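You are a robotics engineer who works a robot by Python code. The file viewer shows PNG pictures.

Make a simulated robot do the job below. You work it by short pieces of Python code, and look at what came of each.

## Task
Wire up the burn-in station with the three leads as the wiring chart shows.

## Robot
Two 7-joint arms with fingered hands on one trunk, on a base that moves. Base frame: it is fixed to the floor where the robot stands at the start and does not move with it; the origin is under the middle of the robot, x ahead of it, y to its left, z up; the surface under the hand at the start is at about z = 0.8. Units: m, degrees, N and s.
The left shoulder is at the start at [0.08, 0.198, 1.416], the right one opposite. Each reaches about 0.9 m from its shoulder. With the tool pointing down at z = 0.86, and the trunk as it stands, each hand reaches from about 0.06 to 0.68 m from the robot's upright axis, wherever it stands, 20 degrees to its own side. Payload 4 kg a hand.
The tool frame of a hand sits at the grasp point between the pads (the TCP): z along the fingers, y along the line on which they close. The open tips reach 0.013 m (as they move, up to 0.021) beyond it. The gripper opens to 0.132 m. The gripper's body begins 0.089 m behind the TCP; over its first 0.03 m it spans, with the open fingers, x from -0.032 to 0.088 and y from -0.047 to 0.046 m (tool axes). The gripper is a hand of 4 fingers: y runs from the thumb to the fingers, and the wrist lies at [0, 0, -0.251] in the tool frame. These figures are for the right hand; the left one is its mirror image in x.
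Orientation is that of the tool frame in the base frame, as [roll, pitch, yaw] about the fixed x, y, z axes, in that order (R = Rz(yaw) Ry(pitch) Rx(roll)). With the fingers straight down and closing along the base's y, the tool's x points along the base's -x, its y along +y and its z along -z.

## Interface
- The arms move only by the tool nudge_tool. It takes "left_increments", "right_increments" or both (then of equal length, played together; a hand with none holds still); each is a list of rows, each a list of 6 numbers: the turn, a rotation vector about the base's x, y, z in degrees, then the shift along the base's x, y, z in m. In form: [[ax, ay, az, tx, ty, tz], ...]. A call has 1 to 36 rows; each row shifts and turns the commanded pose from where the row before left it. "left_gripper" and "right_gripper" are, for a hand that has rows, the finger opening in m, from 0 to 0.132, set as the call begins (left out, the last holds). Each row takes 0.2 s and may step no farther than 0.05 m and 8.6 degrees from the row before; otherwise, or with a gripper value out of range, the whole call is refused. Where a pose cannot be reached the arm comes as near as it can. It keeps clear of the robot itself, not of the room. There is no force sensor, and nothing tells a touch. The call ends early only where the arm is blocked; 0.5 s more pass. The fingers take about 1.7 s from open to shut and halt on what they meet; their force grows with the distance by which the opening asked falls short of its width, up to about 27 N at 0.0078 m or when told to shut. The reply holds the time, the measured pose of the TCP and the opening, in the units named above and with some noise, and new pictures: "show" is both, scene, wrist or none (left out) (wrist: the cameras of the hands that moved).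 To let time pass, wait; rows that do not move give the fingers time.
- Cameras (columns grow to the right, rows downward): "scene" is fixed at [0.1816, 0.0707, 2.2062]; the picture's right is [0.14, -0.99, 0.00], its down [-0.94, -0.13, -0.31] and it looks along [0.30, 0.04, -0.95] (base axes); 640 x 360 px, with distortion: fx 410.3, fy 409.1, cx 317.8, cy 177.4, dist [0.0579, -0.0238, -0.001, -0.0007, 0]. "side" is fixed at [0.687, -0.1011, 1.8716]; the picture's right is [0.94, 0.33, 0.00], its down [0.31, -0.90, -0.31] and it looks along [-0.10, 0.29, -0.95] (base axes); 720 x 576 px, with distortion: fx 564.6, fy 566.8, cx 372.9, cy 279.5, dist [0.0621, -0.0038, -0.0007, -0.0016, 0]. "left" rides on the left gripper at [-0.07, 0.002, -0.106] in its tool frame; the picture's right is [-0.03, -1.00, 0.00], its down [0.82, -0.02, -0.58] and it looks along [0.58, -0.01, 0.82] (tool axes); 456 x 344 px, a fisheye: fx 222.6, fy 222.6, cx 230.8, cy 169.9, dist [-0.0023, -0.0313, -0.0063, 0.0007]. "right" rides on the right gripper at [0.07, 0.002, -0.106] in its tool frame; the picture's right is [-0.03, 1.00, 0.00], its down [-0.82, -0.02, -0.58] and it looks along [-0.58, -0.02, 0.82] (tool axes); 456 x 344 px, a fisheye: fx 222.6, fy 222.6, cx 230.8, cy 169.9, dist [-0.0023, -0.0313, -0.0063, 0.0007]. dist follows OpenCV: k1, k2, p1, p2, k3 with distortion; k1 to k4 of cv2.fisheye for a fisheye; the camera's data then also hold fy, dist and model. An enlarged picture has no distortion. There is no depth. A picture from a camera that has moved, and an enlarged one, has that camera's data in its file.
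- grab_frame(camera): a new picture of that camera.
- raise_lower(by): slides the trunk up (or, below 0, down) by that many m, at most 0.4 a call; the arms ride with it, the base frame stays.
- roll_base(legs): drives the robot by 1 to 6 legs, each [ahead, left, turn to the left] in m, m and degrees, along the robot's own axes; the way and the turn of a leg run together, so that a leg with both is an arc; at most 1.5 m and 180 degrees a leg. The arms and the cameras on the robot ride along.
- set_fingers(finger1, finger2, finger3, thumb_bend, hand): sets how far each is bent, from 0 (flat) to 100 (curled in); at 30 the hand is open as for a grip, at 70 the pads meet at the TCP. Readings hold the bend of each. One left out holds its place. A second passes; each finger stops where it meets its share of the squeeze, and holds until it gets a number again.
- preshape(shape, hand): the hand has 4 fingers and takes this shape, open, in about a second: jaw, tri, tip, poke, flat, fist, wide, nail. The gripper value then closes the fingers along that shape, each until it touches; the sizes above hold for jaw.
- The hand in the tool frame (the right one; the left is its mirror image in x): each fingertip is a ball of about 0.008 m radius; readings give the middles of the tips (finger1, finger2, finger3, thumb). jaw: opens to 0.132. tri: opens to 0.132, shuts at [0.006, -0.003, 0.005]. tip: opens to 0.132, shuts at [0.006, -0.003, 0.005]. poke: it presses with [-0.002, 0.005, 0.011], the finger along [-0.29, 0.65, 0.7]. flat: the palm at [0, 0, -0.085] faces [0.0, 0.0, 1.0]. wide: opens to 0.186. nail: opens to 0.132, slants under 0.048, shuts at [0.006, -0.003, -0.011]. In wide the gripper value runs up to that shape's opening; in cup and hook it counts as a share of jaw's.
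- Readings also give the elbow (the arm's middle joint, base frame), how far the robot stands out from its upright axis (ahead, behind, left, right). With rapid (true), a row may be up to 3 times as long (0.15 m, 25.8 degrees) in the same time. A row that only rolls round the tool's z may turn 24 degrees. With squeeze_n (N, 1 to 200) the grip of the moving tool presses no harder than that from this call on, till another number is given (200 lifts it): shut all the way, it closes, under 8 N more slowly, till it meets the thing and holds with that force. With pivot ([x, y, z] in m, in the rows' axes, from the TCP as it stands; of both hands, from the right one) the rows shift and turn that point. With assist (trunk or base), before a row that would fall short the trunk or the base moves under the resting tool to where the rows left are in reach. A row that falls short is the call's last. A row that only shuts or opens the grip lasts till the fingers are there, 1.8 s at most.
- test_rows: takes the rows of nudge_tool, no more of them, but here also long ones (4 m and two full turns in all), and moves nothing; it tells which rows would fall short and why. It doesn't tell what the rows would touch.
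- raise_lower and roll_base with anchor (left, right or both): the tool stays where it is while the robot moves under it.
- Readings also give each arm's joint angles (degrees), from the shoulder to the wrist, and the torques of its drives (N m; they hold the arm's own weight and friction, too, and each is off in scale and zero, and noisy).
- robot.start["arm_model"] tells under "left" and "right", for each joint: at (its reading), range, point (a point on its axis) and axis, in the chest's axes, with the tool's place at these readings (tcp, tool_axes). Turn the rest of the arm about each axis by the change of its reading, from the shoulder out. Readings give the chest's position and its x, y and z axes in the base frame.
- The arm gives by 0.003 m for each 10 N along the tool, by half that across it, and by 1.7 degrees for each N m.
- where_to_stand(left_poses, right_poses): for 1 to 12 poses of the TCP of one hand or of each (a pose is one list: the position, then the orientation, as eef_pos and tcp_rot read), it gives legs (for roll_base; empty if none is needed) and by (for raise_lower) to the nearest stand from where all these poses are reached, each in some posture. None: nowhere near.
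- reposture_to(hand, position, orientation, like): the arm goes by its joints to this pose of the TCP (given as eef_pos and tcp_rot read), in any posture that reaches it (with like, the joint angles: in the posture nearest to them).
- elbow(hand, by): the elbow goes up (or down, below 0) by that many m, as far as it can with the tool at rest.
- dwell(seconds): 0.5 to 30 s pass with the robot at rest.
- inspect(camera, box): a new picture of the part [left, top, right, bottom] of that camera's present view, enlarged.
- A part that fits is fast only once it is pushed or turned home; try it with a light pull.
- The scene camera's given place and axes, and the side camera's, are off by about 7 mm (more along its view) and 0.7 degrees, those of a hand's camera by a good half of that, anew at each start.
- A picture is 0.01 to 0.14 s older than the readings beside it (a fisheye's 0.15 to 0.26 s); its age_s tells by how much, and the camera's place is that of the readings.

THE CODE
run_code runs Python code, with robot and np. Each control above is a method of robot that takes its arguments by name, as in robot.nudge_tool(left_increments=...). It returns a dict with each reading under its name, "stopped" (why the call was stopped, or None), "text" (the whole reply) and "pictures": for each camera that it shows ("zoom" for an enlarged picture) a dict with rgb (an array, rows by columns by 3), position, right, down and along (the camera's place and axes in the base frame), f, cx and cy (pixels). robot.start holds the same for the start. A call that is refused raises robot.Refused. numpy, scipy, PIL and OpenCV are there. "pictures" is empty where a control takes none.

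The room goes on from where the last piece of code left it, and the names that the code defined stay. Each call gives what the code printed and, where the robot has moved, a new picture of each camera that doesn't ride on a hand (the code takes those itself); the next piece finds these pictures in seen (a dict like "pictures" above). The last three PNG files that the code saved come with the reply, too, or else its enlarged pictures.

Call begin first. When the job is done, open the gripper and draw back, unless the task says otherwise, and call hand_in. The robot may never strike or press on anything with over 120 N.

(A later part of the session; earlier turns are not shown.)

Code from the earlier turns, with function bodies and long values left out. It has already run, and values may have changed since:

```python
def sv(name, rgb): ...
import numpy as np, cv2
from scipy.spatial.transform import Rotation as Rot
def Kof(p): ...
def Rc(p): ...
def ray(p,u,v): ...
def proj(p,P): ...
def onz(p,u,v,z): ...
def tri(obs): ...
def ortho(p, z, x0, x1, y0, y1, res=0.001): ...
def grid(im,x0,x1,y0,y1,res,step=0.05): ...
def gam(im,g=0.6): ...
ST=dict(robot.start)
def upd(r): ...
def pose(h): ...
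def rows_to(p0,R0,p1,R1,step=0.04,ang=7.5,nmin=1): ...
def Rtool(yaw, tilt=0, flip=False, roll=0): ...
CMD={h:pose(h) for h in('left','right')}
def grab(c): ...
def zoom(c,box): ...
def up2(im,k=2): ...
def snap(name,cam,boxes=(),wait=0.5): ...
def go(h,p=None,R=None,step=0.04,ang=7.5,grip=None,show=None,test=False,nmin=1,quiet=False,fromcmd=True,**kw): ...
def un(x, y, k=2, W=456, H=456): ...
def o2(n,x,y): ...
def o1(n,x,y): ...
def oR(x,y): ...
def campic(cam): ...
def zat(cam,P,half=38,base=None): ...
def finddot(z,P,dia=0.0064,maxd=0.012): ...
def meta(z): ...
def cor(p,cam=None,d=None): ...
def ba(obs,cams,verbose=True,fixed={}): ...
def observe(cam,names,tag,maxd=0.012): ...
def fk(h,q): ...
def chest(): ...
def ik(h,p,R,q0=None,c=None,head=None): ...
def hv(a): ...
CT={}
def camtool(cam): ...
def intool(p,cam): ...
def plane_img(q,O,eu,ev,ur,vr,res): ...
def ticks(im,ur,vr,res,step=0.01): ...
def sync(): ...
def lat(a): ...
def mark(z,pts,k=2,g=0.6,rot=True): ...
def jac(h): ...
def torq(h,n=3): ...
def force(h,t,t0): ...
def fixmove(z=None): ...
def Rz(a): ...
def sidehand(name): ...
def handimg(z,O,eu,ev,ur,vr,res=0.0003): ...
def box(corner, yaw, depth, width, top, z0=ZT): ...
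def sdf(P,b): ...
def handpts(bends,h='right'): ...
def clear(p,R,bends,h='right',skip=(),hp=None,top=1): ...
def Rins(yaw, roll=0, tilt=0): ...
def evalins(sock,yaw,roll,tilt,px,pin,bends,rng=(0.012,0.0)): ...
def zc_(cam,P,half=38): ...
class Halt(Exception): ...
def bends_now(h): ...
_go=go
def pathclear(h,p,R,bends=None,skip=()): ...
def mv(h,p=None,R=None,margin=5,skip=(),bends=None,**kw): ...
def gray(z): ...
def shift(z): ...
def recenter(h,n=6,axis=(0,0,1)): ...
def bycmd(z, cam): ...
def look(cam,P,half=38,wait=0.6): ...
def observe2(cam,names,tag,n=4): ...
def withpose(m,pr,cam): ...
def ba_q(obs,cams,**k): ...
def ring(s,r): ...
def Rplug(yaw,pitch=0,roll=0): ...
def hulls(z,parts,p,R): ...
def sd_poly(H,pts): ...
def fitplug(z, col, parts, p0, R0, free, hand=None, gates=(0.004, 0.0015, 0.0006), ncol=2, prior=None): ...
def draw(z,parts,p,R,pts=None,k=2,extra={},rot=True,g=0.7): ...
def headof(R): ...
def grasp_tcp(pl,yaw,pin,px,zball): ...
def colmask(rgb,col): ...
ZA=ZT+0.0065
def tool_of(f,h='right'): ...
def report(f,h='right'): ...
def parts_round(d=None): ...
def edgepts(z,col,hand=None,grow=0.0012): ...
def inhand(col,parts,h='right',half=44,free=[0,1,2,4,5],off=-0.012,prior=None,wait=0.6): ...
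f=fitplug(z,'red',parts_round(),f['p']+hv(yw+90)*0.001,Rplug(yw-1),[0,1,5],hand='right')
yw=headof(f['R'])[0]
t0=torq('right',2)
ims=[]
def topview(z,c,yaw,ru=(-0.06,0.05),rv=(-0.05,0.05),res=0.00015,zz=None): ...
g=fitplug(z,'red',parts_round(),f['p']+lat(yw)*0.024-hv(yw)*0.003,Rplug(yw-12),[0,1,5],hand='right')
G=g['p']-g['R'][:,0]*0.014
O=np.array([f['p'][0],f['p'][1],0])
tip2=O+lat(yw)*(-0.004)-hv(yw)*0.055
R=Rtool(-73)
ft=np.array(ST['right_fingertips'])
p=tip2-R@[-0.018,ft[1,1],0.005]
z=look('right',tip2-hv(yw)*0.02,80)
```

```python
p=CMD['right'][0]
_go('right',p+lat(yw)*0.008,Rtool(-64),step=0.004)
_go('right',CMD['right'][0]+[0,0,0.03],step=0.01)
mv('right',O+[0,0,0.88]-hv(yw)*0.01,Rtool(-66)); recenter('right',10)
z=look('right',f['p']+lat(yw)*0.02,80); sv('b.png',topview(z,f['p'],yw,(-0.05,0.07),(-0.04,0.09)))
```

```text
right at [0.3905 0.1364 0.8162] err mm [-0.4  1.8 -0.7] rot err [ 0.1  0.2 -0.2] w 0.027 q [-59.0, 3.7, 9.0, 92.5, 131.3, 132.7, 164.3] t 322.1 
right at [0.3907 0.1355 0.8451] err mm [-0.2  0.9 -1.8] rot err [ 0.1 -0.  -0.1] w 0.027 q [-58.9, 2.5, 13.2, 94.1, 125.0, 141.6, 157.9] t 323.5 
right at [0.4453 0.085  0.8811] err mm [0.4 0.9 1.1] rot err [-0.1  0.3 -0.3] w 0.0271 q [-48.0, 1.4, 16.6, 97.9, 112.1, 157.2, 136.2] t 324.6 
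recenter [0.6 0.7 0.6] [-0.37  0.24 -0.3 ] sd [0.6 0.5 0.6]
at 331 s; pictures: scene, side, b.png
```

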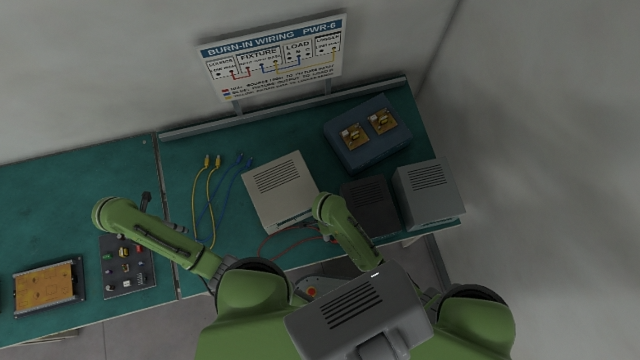

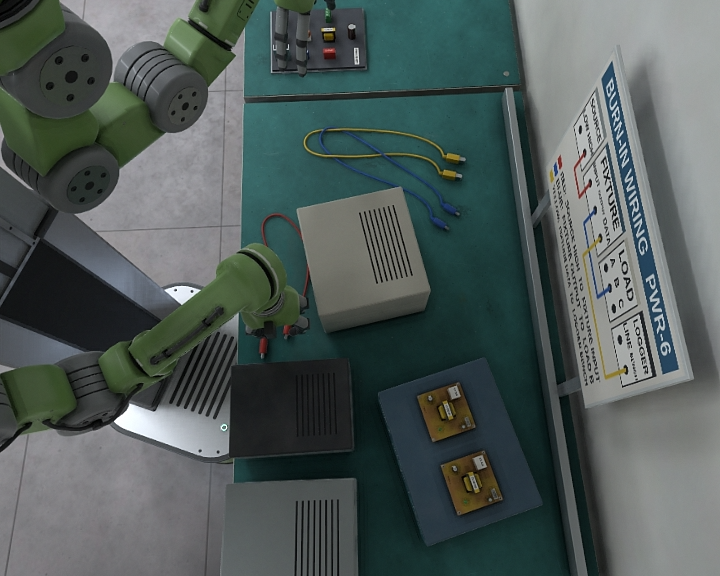

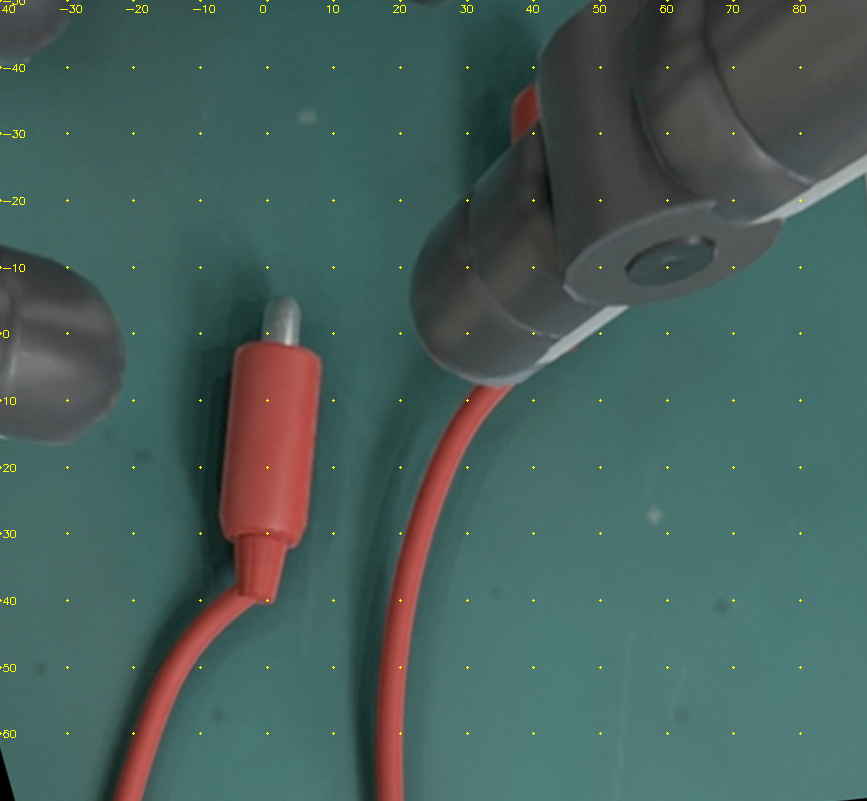

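```python
g=fitplug(z,'red',parts_round(),f['p']+lat(yw)*0.002-hv(yw)*0.002,Rplug(yw-5),[0,1,5],hand='right'); print(g['p'],headof(g['R']),g['n'],g['rms'])
yw=headof(g['R'])[0]
upd(robot.set_fingers(finger1=63.5,thumb_bend=63.5,finger2=15,finger3=15,hand='right'))
p,R=grasp_tcp(g['p'],yw,0.013,0.018,0.8088); print(ik('right',p,R),clear(p,R,bends_now('right'),top=3))
mv('right',p+[0,0,0.02],R); mv('right',p+[0,0,0.005],R,margin=1,step=0.008)
z=look('right',g['p']-hv(yw)*0.015,44); g=fitplug(z,'red',parts_round(),g['p'],g['R'],[0,1,5],hand='right'); report(g); yw=headof(g['R'])[0]
p,R=grasp_tcp(g['p'],yw,0.013,0.018,0.8088)
mv('right',p+[0,0,0.003],R,margin=0); t0=torq('right',2)
for i in range(0,8):
    _go('right',p-[0,0,0.0012*i],quiet=True); F=force('right',torq('right',1),t0); print(i,np.round(F,1),ST['right_eef_pos'],np.array(ST['right_fingertips'])[:,2])
    if F[2]<-1.8: break
ims=[]
for b in [66,67,67.7]:
    r=upd(robot.set_fingers(finger1=b,thumb_bend=b,hand='right')); F=force('right',torq('right',1),t0); print(b,np.array(ST['right_fingertips'])[[0,3]].ravel(),ST['right_bend'],F,ST['right_eef_pos'])
    z=look('right',g['p']-hv(yw)*0.015,44,0); fa=fitplug(z,'red',parts_round(),g['p']-[0,0,0.002],g['R'],[0,1,2,4,5],hand='right'); report(fa); ims.append(draw(z,parts_round(),fa['p'],fa['R'],None,k=1))
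sv('a.png',np.concatenate(ims,1))
```

```text
[0.4451 0.0776 0.8068] (np.float64(-78.90489253494744), np.float64(0.0)) 193 0.11763564654005611
(array([-47.,   5.,   2.,  99., 131., 134., 166.]), np.float64(0.0), np.float64(0.0)) [(-0.0, 'table', 'f1.2'), (14.7, 'log', 'blk'), (17.4, 'load', 'f1.0')]
Traceback (most recent call last):
  File "code49", line 6, in <module>
    mv('right',p+[0,0,0.02],R); mv('right',p+[0,0,0.005],R,margin=1,step=0.008)
    ~~^^^^^^^^^^^^^^^^^^^^^^^^
  File "code29", line 13, in mv
    if c[0]<margin: raise Halt('clearance %s'%(c,))
                    ^^^^^^^^^^^^^^^^^^^^^^^^^^^^^^^
Halt: clearance (2.5, 'load', 'f2.1')
at 332 s; pictures: scene, side
```

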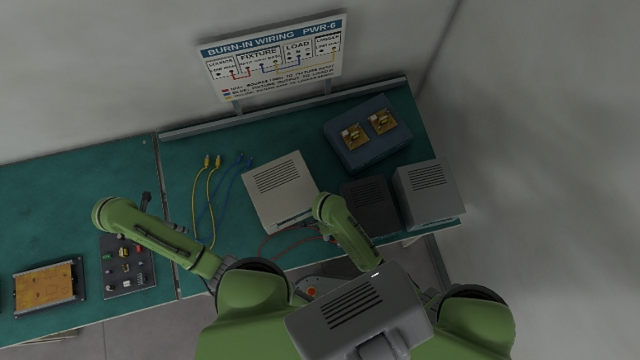

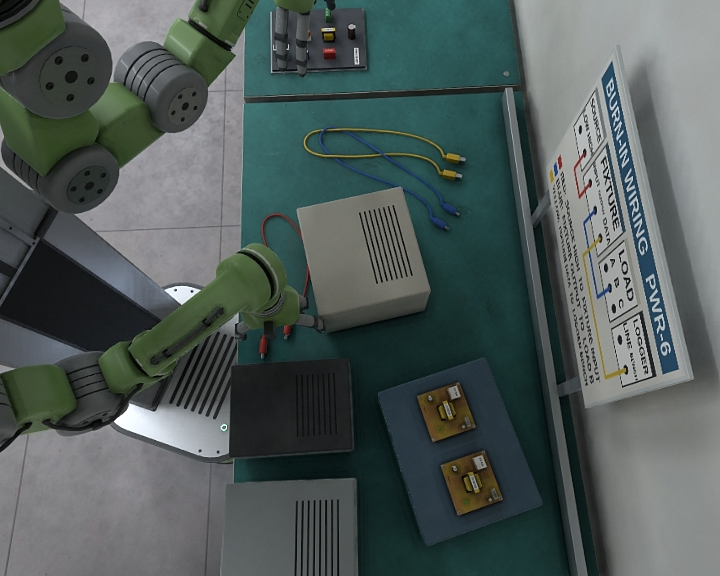

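```python
print(clear(*CMD['right'],bends_now('right'),top=2),ST['right_fingertips'],ST['right_bend'])
FN=['finger1','finger2','finger3','thumb_bend']
def fingers(h,margin=2,**kw):
    b=bends_now(h); b2=[min(65,kw.get(k,x)) for k,x in zip(FN,b)]
    c=min(clear(*CMD[h],list(np.array(b)*(1-t)+np.array(b2)*t),h,skip=('table',)) for t in(0.33,0.66,1))
    if c[0]<margin: raise Halt('finger clearance %s'%(c,))
    return upd(robot.set_fingers(hand=h,**kw))
mv('right',CMD['right'][0]+hv(-100)*0.02,margin=0,step=0.01)
mv('right',p+[0,0,0.02],R); mv('right',p+[0,0,0.005],R,margin=1,step=0.008)
z=look('right',g['p']-hv(yw)*0.015,44); g=fitplug(z,'red',parts_round(),g['p'],g['R'],[0,1,5],hand='right'); report(g); yw=headof(g['R'])[0]
p,R=grasp_tcp(g['p'],yw,0.013,0.018,0.8088)
mv('right',p+[0,0,0.003],R,margin=0); t0=torq('right',2)
for i in range(0,8):
    _go('right',p-[0,0,0.0012*i],quiet=True); F=force('right',torq('right',1),t0); print(i,np.round(F,1),ST['right_eef_pos'],np.array(ST['right_fingertips'])[:,2])
    if F[2]<-1.8: break
ims=[]
for b in [66,67,67.7]:
    r=upd(robot.set_fingers(finger1=b,thumb_bend=b,hand='right')); F=force('right',torq('right',1),t0); print(b,np.array(ST['right_fingertips'])[[0,3]].ravel(),ST['right_bend'],F,ST['right_eef_pos'])
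    z=look('right',g['p']-hv(yw)*0.015,44,0); fa=fitplug(z,'red',parts_round(),g['p']-[0,0,0.002],g['R'],[0,1,2,4,5],hand='right'); report(fa); ims.append(draw(z,parts_round(),fa['p'],fa['R'],None,k=1))
sv('a.png',np.concatenate(ims,1))
```

```text
[(-1.4, 'load', 'f2.1'), (47.5, 'log', 'f3.1')] [[0.018, 0.0197, 0.0042], [-0.018, 0.0718, 0.0026], [-0.0187, -0.072, 0.0037], [0.0175, -0.0203, 0.0061]] [63.0, 32.0, 31.0, 63.0]
right at [0.441  0.0645 0.8805] err mm [-0.4  0.1  0.5] rot err [ 0.3 -0.2  0.3] w 0.0245 q [-46.4, 0.3, 11.7, 105.3, 109.9, 159.5, 132.0] t 333.3 
right at [0.4465 0.0718 0.8335] err mm [ 0.4 -0.9 -0.3] rot err [ 0.4 -0.2  0.2] w 0.0245 q [-46.7, 5.5, 0.1, 104.0, 125.7, 140.4, 161.1] t 334.3 
right at [0.4459 0.0724 0.8176] err mm [-0.2 -0.3 -1.2] rot err [ 0.2 -0.3  0.3] w 0.0245 q [-46.6, 5.9, -1.5, 102.4, 129.4, 135.3, 164.7] t 335.1 
  in tool: front mm [ 5.   -0.08 12.  ] axis [-1.    -0.002 -0.   ] pitch(up+) 0.0 n 580 rms 0.09
right at [0.4455 0.0712 0.8159] err mm [-0.5 -1.4 -0.9] rot err [ 0.3 -0.3  0.4] w 0.0245 q [-46.7, 5.7, -1.7, 102.4, 129.9, 134.5, 165.2] t 336.3 
0 [ 0.   1.5 -2.6] [0.4448, 0.0736, 0.8149] [ 0.0042 -0.0026 -0.002   0.0056]
66 [ 0.0188  0.0153  0.0052  0.0182 -0.0119  0.0043] [66.0, 15.0, 15.0, 66.0] [-3.0661 -2.7143  0.833 ] [0.4459, 0.0729, 0.8147]
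  in tool: front mm [4.19 0.99 7.69] axis [-1.    -0.026 -0.005] pitch(up+) 0.3 n 473 rms 0.10
67 [ 0.018   0.0136  0.0061  0.019  -0.0121  0.0051] [67.0, 15.0, 15.0, 68.0] [ 0.1501  1.3817 -4.1436] [0.4451, 0.073, 0.8145]
  in tool: front mm [4.49 0.29 8.21] axis [-0.999  0.018 -0.033] pitch(up+) 1.9 n 463 rms 0.13
67.7 [ 0.0176  0.014   0.0045  0.0178 -0.0135  0.0051] [66.0, 15.0, 15.0, 67.0] [-1.8373 -1.7581  0.746 ] [0.4459, 0.0727, 0.8137]
  in tool: front mm [4.16 1.82 6.52] axis [-0.999  0.036 -0.019] pitch(up+) 1.1 n 480 rms 0.11
at 345 s; pictures: scene, side, a.png
```

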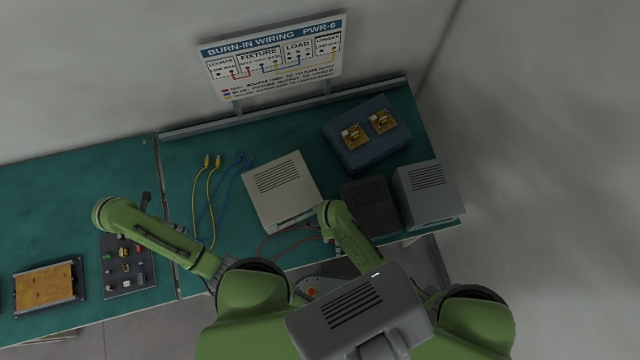

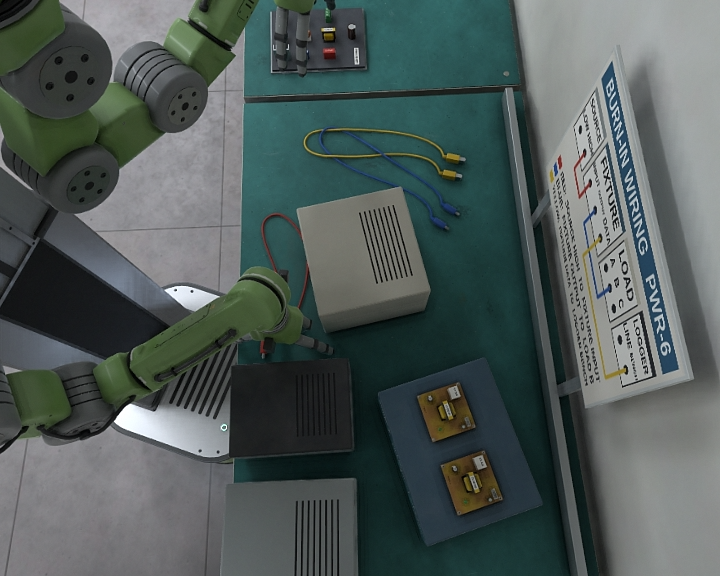

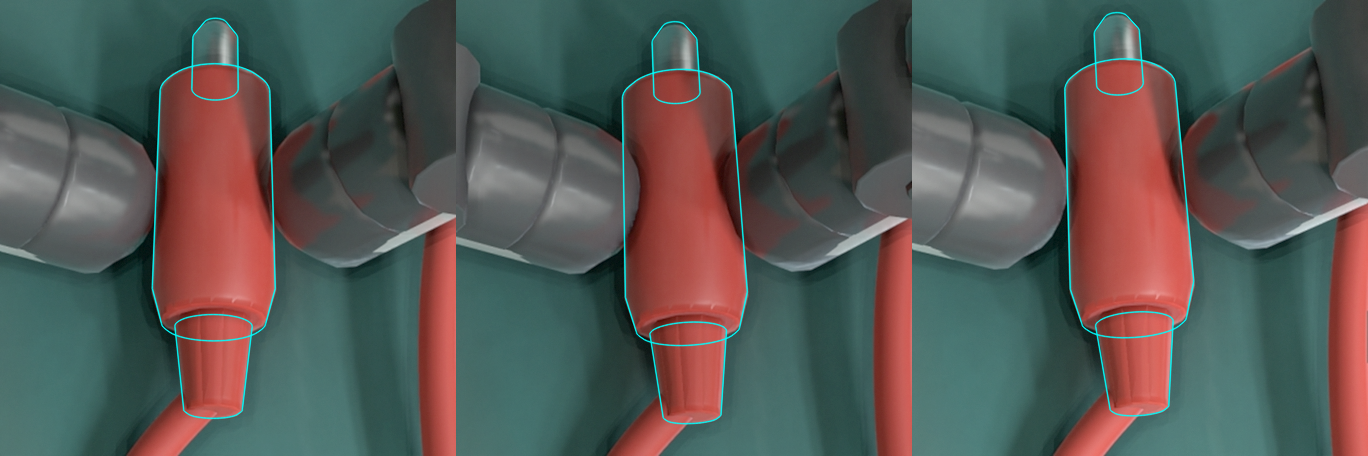

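```python
HP=(np.array([0.0043,0.0005,0.0075]),tool_of(g)[1]); ims=[]
for dz in [0.005,0.015]:
    _go('right',CMD['right'][0]+[0,0,dz],step=0.004,quiet=True)
    z2,fc=inhand('red',parts_round()); print(np.array(ST['right_fingertips'])[[0,3]].ravel(),ST['right_bend']); ims.append(draw(z2,parts_round(),fc['p'],fc['R'],None,k=1))
z2,fc=inhand('red',parts_round(),wait=2); print(np.array(ST['right_fingertips'])[[0,3]].ravel(),ST['right_bend']); ims.append(draw(z2,parts_round(),fc['p'],fc['R'],None,k=1))
sv('a.png',np.concatenate(ims,1))
```

```text
in tool: front mm [ 2.82 -0.79 13.05] axis [-0.996  0.025 -0.081] pitch(up+) 4.6 n 386 rms 0.13
[ 0.0179  0.0137  0.0056  0.0183 -0.0139  0.0061] [67.0, 15.0, 15.0, 67.0]
  in tool: front mm [ 3.07 -0.68 27.47] axis [-1.    -0.005 -0.009] pitch(up+) 0.5 n 481 rms 0.17
[ 0.0179  0.0137  0.0056  0.0183 -0.0126  0.0056] [67.0, 15.0, 15.0, 67.0]
  in tool: front mm [ 3.24 -0.68 27.4 ] axis [-1.    -0.005 -0.016] pitch(up+) 0.9 n 482 rms 0.17
[ 0.0179  0.0137  0.0056  0.0183 -0.0126  0.0056] [67.0, 15.0, 15.0, 67.0]
at 350 s; pictures: scene, side, a.png
```

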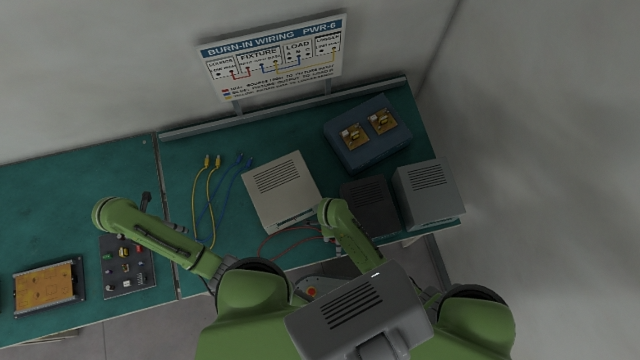

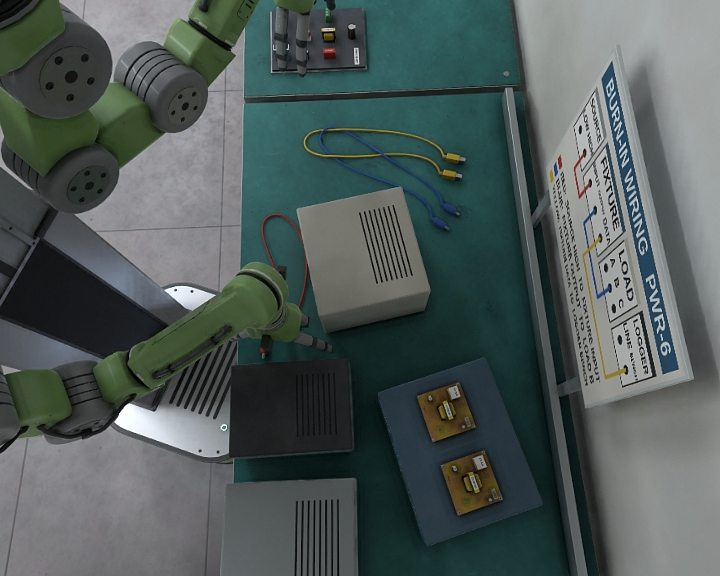

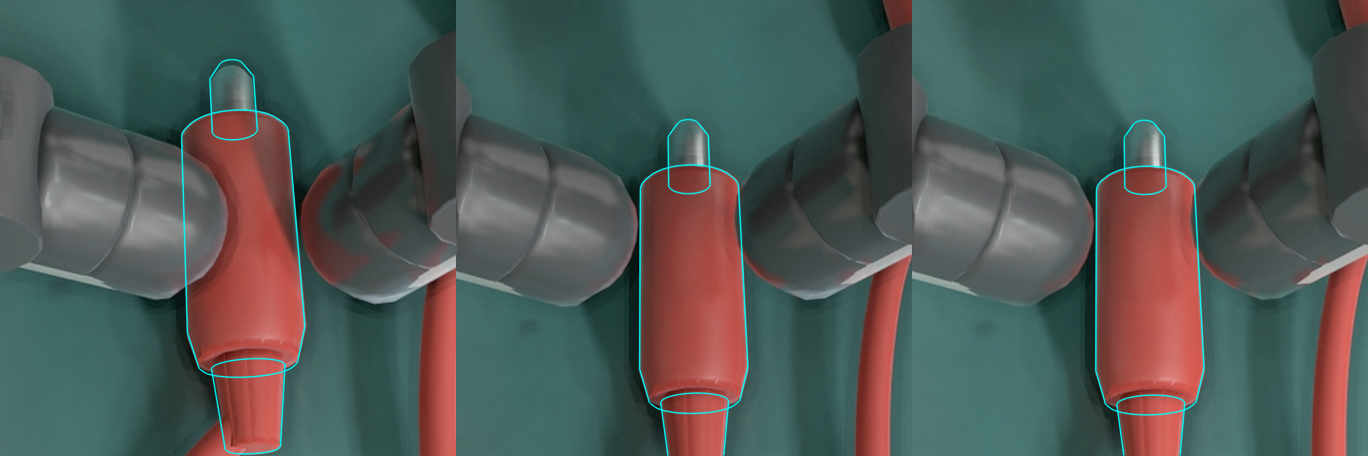

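```python
upd(robot.nudge_tool(right_increments=[[0]*6],right_gripper=0.021)); upd(robot.dwell(seconds=1.0))
z=look('right',g['p']-hv(yw)*0.015,44); g=fitplug(z,'red',parts_round(),g['p']+lat(yw)*0.0007,g['R'],[0,1,5],hand='right'); report(g); yw=headof(g['R'])[0]; print(yw)
p,R=grasp_tcp(g['p'],yw,0.013,0.018,0.8098)
mv('right',p+[0,0,0.005],R,margin=1,step=0.008); t0=torq('right',2); mv('right',p,R,margin=-1,step=0.003); print(force('right',torq('right',2),t0))
ims=[]
z=look('right',g['p']-hv(yw)*0.015,44,0); fa=fitplug(z,'red',parts_round(),g['p'],g['R'],[0,1,2,4,5],hand='right'); report(fa); ims.append(draw(z,parts_round(),fa['p'],fa['R'],None,k=1))
r=upd(robot.nudge_tool(right_increments=[[0]*6],right_gripper=0.0,squeeze_n=12)); print(r['right_fingertips'],r['right_bend'],r['right_grip_width'],r['clock'])
for i in range(2):
    z=look('right',g['p']-hv(yw)*0.015,44,0.5); fa=fitplug(z,'red',parts_round(),g['p'],g['R'],[0,1,2,4,5],hand='right'); report(fa); ims.append(draw(z,parts_round(),fa['p'],fa['R'],None,k=1)); print(ST['right_fingertips'],force('right',ST['right_joint torques'],t0))
sv('a.png',np.concatenate(ims,1))
```

```text
in tool: front mm [ 3.46 -0.76 27.  ] axis [-1.    -0.009 -0.   ] pitch(up+) 0.0 n 513 rms 0.11
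-79.51378454154982
right at [0.4442 0.0725 0.82  ] err mm [-1.3  1.5  0.2] rot err [ 0.1 -0.1  0.4] w 0.0212 q [-46.7, 5.3, -1.0, 103.0, 128.7, 136.3, 164.5] t 354.3 
right at [0.4438 0.0709 0.8146] err mm [-1.7 -0.1 -0.2] rot err [ 0.2 -0.2  0.4] w 0.0213 q [-46.6, 5.4, -1.4, 102.5, 129.9, 134.6, 165.6] t 356.2 
[-0.6041 -0.9679 -0.1643]
  in tool: front mm [5.03 0.99 9.16] axis [-1.     0.001 -0.009] pitch(up+) 0.5 n 593 rms 0.09
[[0.0185, 0.0142, 0.0045], [-0.0172, 0.0069, 0.0061], [-0.0174, -0.006, 0.0059], [0.0176, -0.0131, 0.0049]] [67.0, 70.0, 70.0, 67.0] 0.006 358.5
  in tool: front mm [5.02 0.36 8.05] axis [-1.    -0.    -0.014] pitch(up+) 0.8 n 431 rms 0.13
[[0.0182, 0.0103, 0.0042], [-0.0181, 0.0066, 0.004], [-0.0179, -0.0045, 0.004], [0.018, -0.0111, 0.0039]] [ 0.1464  0.4384 -0.1888]
  in tool: front mm [5.   0.25 8.16] axis [-1.    -0.    -0.017] pitch(up+) 1.0 n 454 rms 0.15
[[0.0182, 0.0103, 0.0042], [-0.0181, 0.0066, 0.004], [-0.0179, -0.0045, 0.004], [0.018, -0.0111, 0.0039]] [ 0.2655  0.4767 -0.6043]
at 360 s; pictures: scene, side, a.png
```

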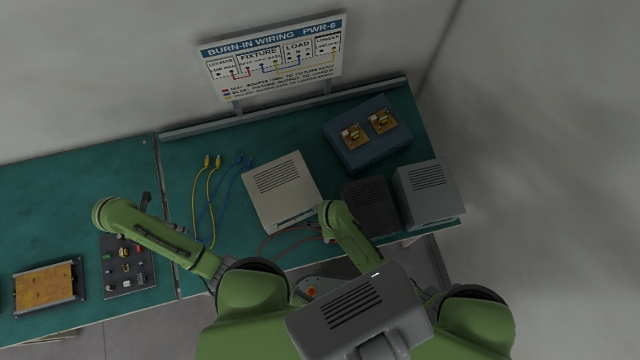

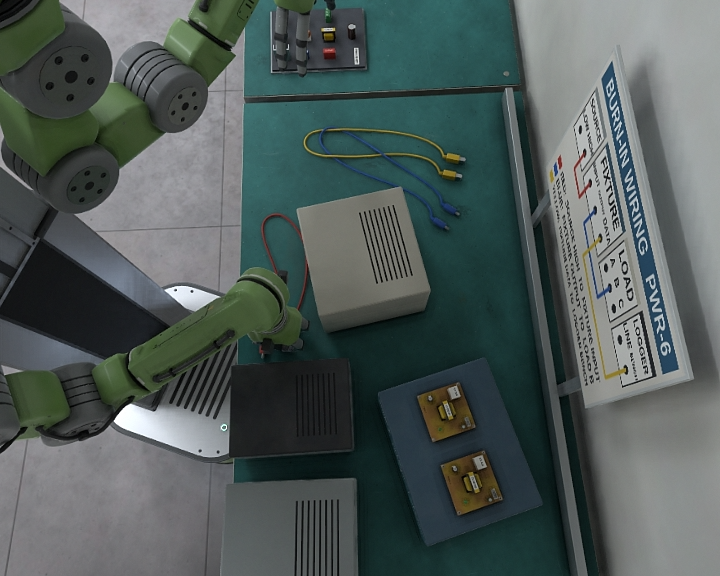

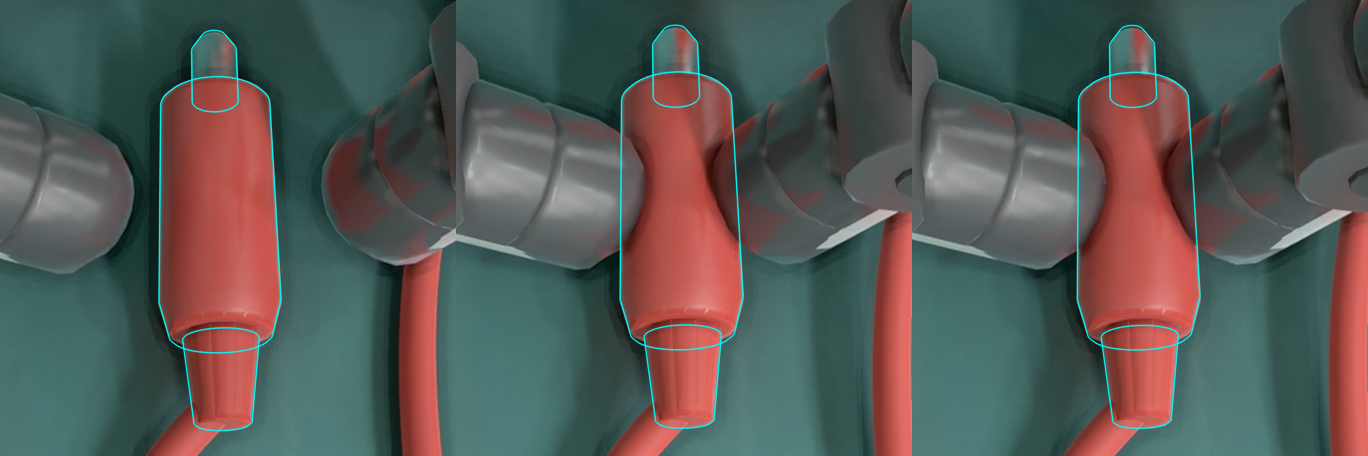

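```python
HP=tool_of(fa); ims=[]
_go('right',CMD['right'][0]+[0,0,0.015],step=0.004,quiet=True)
z2,fc=inhand('red',parts_round()); print(np.array(ST['right_fingertips'])[[0,3]].ravel(),ST['right_bend']); ims.append(draw(z2,parts_round(),fc['p'],fc['R'],None,k=1))
z2,fc=inhand('red',parts_round(),wait=3); print(np.array(ST['right_fingertips'])[[0,3]].ravel(),ST['right_bend']); ims.append(draw(z2,parts_round(),fc['p'],fc['R'],None,k=1))
if tool_of(fc)[0][2]<0.012:
    fingers('right',finger2=40,finger3=40)
    z2,fc=inhand('red',parts_round(),wait=2); print(np.array(ST['right_fingertips']).ravel(),ST['right_bend']); ims.append(draw(z2,parts_round(),fc['p'],fc['R'],None,k=1))
sv('a.png',np.concatenate(ims,1))
```

```text
in tool: front mm [4.81 0.28 7.89] axis [-0.997  0.001 -0.073] pitch(up+) 4.2 n 459 rms 0.15
[ 0.0182  0.0103  0.0042  0.018  -0.0111  0.0039] [69.0, 71.0, 71.0, 67.0]
  in tool: front mm [4.81 0.41 7.9 ] axis [-0.997  0.001 -0.072] pitch(up+) 4.2 n 459 rms 0.16
[ 0.0182  0.0103  0.0042  0.018  -0.0111  0.0039] [69.0, 71.0, 71.0, 67.0]
  in tool: front mm [4.81 0.61 8.4 ] axis [-0.998  0.001 -0.056] pitch(up+) 3.2 n 445 rms 0.14
[ 0.0188  0.0108  0.0043 -0.0182  0.0238  0.009  -0.0181 -0.0245  0.0086  0.0185 -0.0094  0.0034] [68.0, 59.0, 59.0, 67.0]
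at 367 s; pictures: scene, side, a.png
```

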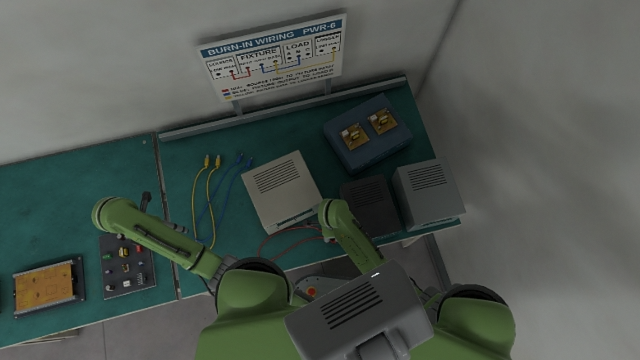

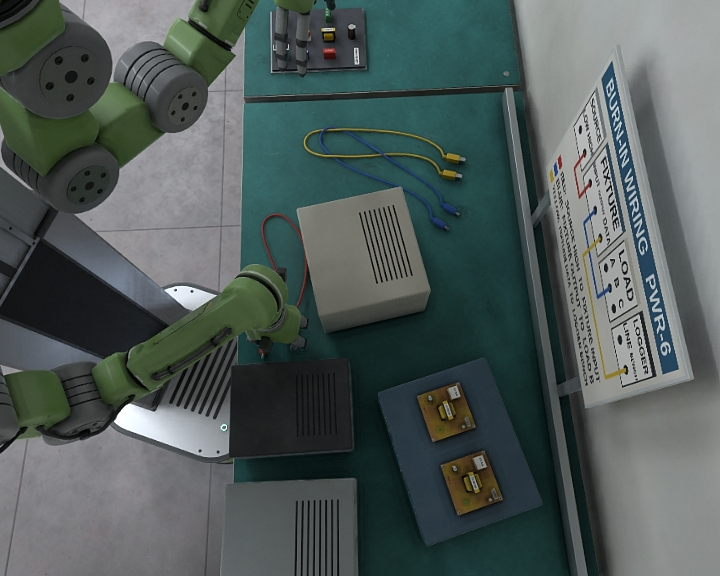

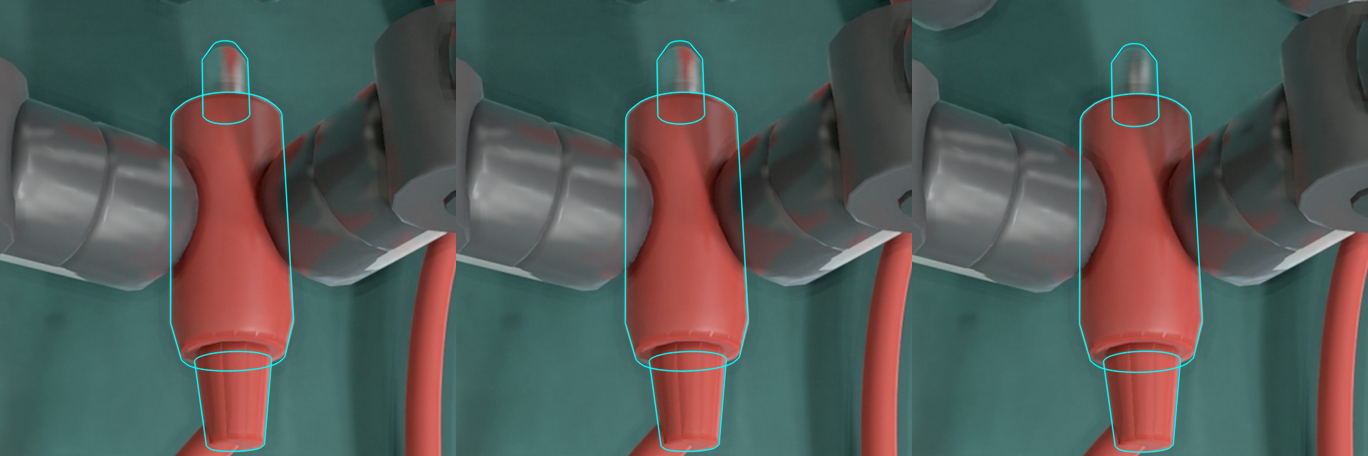

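```python
HP=tool_of(fc)
r=fingers('right',finger2=40,finger3=40); print(r['right_fingertips'],r['right_bend'],[l for l in r['text'].split('\n') if ':' not in l[:32] or 'finger' in l and 'fingertips' not in l])
for w in [1,5,10]:
    z2,fc=inhand('red',parts_round(),wait=w); print(np.array(ST['right_fingertips']).ravel(),ST['right_bend'])
sv('a.png',draw(z2,parts_round(),fc['p'],fc['R'],None,k=1.5))
```

```text
[[0.0174, 0.0128, 0.0038], [-0.0171, 0.0389, 0.0095], [-0.018, -0.0368, 0.0088], [0.0185, -0.0094, 0.0034]] [68.0, 51.0, 52.0, 67.0] ['right_shape: fingers']
  in tool: front mm [4.82 0.67 8.52] axis [-0.999  0.002 -0.042] pitch(up+) 2.4 n 447 rms 0.15
[ 0.0174  0.0128  0.0038 -0.0171  0.0389  0.0095 -0.0183 -0.0379  0.0095  0.0185 -0.0094  0.0034] [68.0, 50.0, 51.0, 67.0]
  in tool: front mm [4.82 0.67 8.52] axis [-0.999  0.001 -0.042] pitch(up+) 2.4 n 447 rms 0.15
[ 0.0174  0.0128  0.0038 -0.0171  0.0389  0.0095 -0.0183 -0.0379  0.0095  0.0185 -0.0094  0.0034] [68.0, 50.0, 51.0, 67.0]
  in tool: front mm [4.82 0.67 8.53] axis [-0.999  0.001 -0.042] pitch(up+) 2.4 n 448 rms 0.15
[ 0.0174  0.0128  0.0038 -0.0171  0.0389  0.0095 -0.0183 -0.0379  0.0095  0.0185 -0.0094  0.0034] [68.0, 50.0, 51.0, 67.0]
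at 384 s; pictures: scene, side, a.png
```

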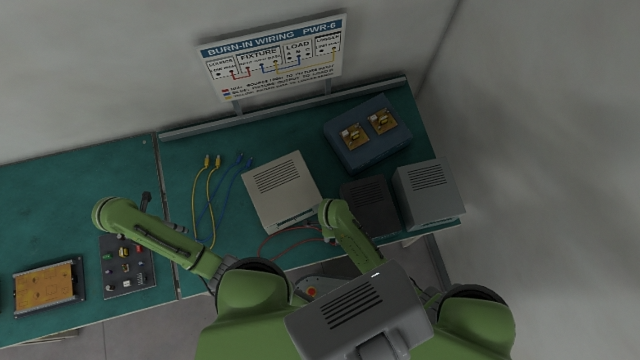

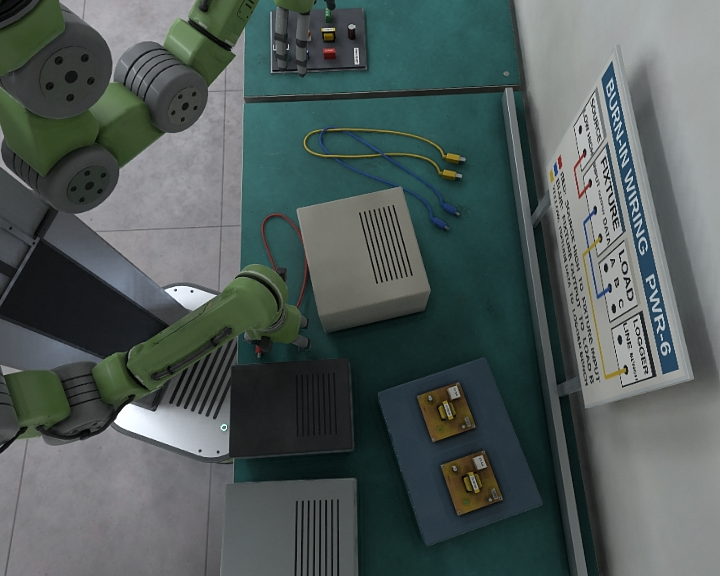

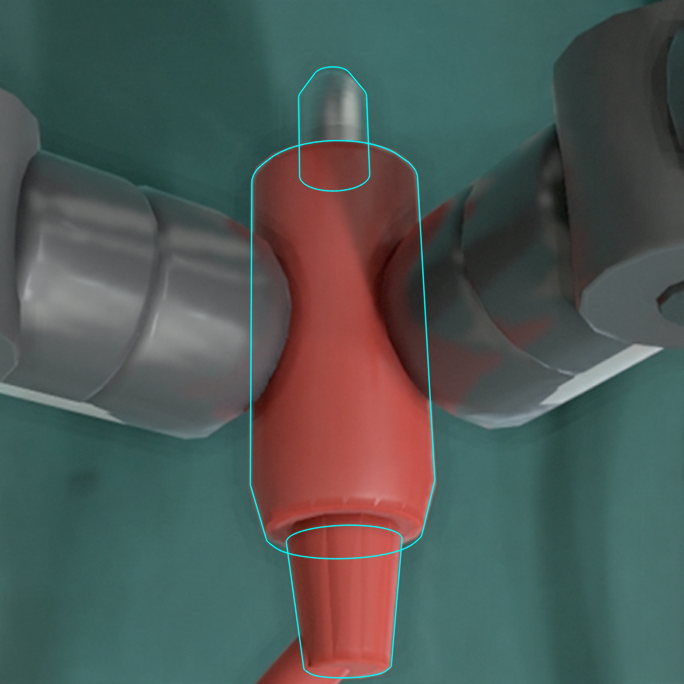

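```python
mv('right',[0.45,0.06,0.97],Rtool(-70),step=0.02)
mv('right',[0.53,0.03,0.975],Rtool(0),step=0.02,ang=5)
for i in range(7):
    r=fingers('right',finger2=0,finger3=0); print(r['right_bend'],np.array(r['right_fingertips'])[1])
    if max(r['right_bend'][1:3])<2: break
z2,fc=inhand('red',parts_round()); print(np.array(ST['right_fingertips']).ravel())
sv('a.png',draw(z2,parts_round(),fc['p'],fc['R'],None,k=1.5))
```

```text
right at [0.4504 0.0601 0.9697] err mm [ 0.4  0.1 -0.3] rot err [ 0.4  0.  -0.1] w 0.0067 q [-44.6, -24.7, 71.7, 71.7, 105.1, 165.0, 129.6] t 386.6 
right at [0.5296 0.03   0.9758] err mm [-0.4  0.   0.8] rot err [ 0.1 -0.1  0.1] w 0.0061 q [-33.7, -20.4, 81.9, 48.5, 124.9, 141.8, 68.3] t 390.1 
[68.0, 34.0, 35.0, 67.0] [-0.0181  0.0673  0.0054]
[68.0, 17.0, 18.0, 67.0] [-0.0184  0.0874 -0.0031]
[68.0, 5.0, 5.0, 68.0] [-0.0176  0.0998 -0.0097]
[68.0, 0.0, 0.0, 68.0] [-0.0182  0.1037 -0.0129]
  in tool: front mm [4.82 0.82 7.92] axis [-0.995  0.007 -0.097] pitch(up+) 5.6 n 438 rms 0.14
[ 0.0181  0.0111  0.005  -0.0182  0.1037 -0.0129 -0.0174 -0.1051 -0.0135  0.0185 -0.0094  0.0034]
at 396 s; pictures: scene, side, a.png
```

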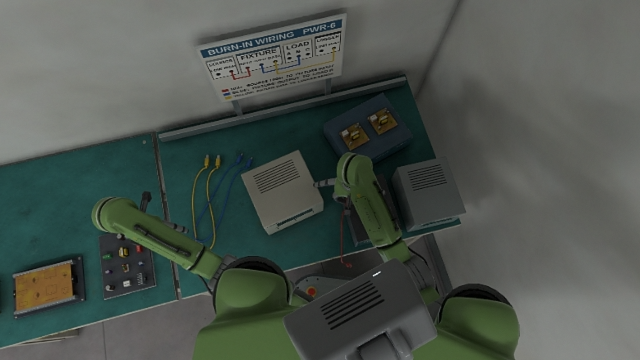

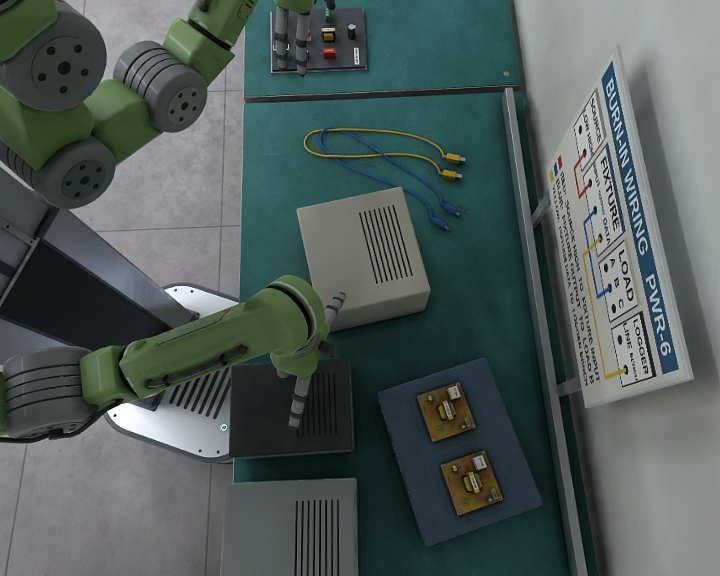

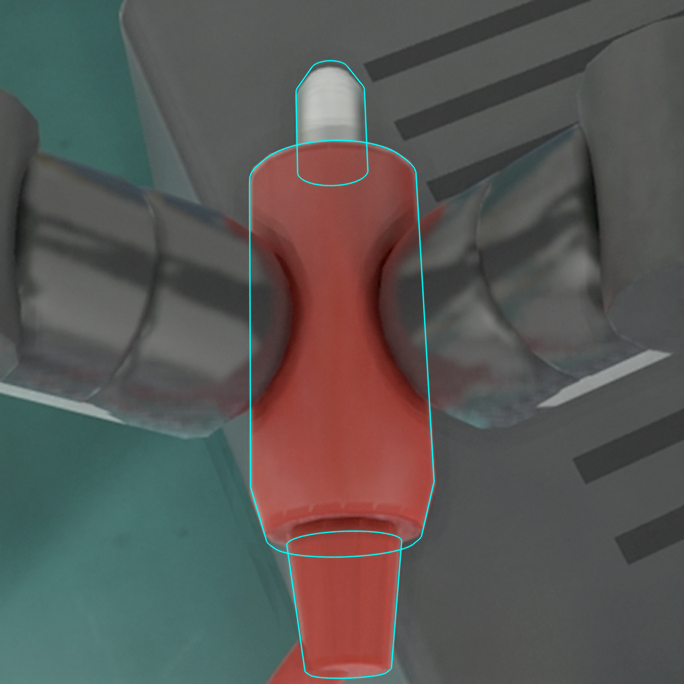

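```python
z=zoom('scene',[290,190,420,290]); sv('a.png',gam(z['rgb'],0.6))
b=grab('right'); sv('b.png',np.rot90(up2(gam(b['rgb'],0.6)),2))
b=grab('left'); sv('c.png',up2(gam(b['rgb'],0.6)))
```

```text
at 400 s; pictures: a.png, b.png, c.png
```

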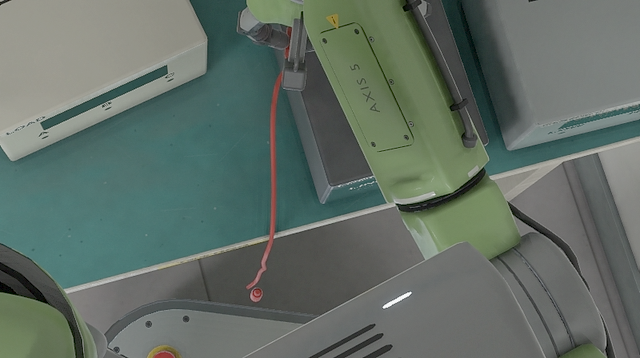

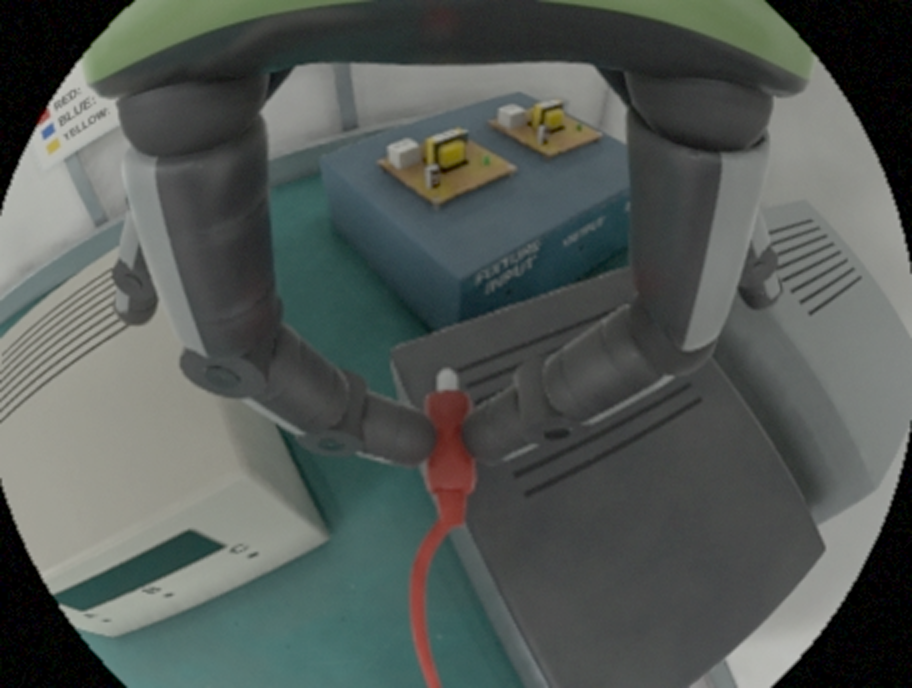

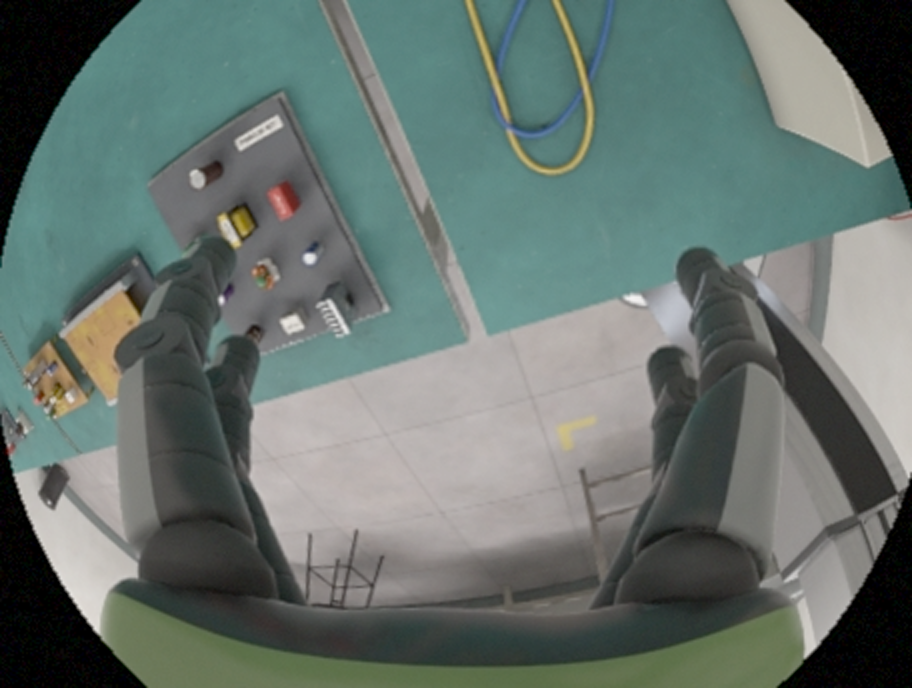

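```python
CMD['left']=pose('left'); print(CMD['left'][0],ST['left_joint angles'])
mv('left',[0.52,0.47,1.02])
def spin(h,deg,step=20):
    n=int(np.ceil(abs(deg)/step)); p,R=CMD[h]; ax=R[:,2]*np.sign(R[2,2]) if abs(R[2,2])>0.5 else R[:,2]
    r=upd(robot.nudge_tool(**{h+'_increments':[list(map(float,np.r_[ax*deg/n,0,0,0]))]*n})); CMD[h]=(p,Rot.from_rotvec(ax*deg,degrees=True).as_matrix()@R)
    print(r['stopped'],ST[h+'_joint angles'],np.round(Rot.from_matrix(pose(h)[1]@CMD[h][1].T).as_rotvec(degrees=True),1))
print(ST['left_joint angles'])
spin('left',-255)
mv('left',None,Rtool(105))
recenter('left',6)
cts=[]
for i in range(4):
    _go('left',CMD['left'][0]+[0,0,0.003*(1 if i%2==0 else -1)],quiet=True); cts.append(camtool('left'))
CT['left']=(np.array([-0.07,0.002,-0.106]),Rot.from_matrix([c[1] for c in cts]).mean().as_matrix()); print(np.mean([c[0] for c in cts],0))
b=grab('left'); sv('a.png',np.rot90(up2(gam(b['rgb'],0.6)),2))
zl=look('left',fc['p']-fc['R'][:,0]*0.01,38); sv('b.png',draw(zl,parts_round(),fc['p'],fc['R'],None,k=2))
```

```text
[0.3333 0.5628 1.042 ] [68.9, -23.5, 92.0, 49.9, 73.9, -163.5, 94.9]
left at [0.5204 0.4715 1.0168] err mm [ 0.4  1.5 -3.2] rot err [0.1 0.3 0.1] w 0.132 q [39.6, -13.8, 86.2, 42.1, 62.9, -151.7, 113.5] t 404.8 
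[39.6, -13.8, 86.2, 42.1, 62.9, -151.7, 113.5]
None [39.6, -12.0, 77.5, 50.4, 67.1, -156.1, -137.5] [-0.4  0.4  0.1]
left at [0.5194 0.4681 1.0197] err mm [-0.6 -1.9 -0.3] rot err [-0.1  0.2  0.1] w 0.132 q [39.6, -12.0, 77.4, 50.4, 67.1, -156.1, -137.5] t 408.8 
recenter [-1.4 -1.2 -0.2] [-0.05  0.19  0.08] sd [0.4 0.9 0.6]
[-0.0696  0.0021 -0.1065]
at 415 s; pictures: scene, side, a.png, b.png
```

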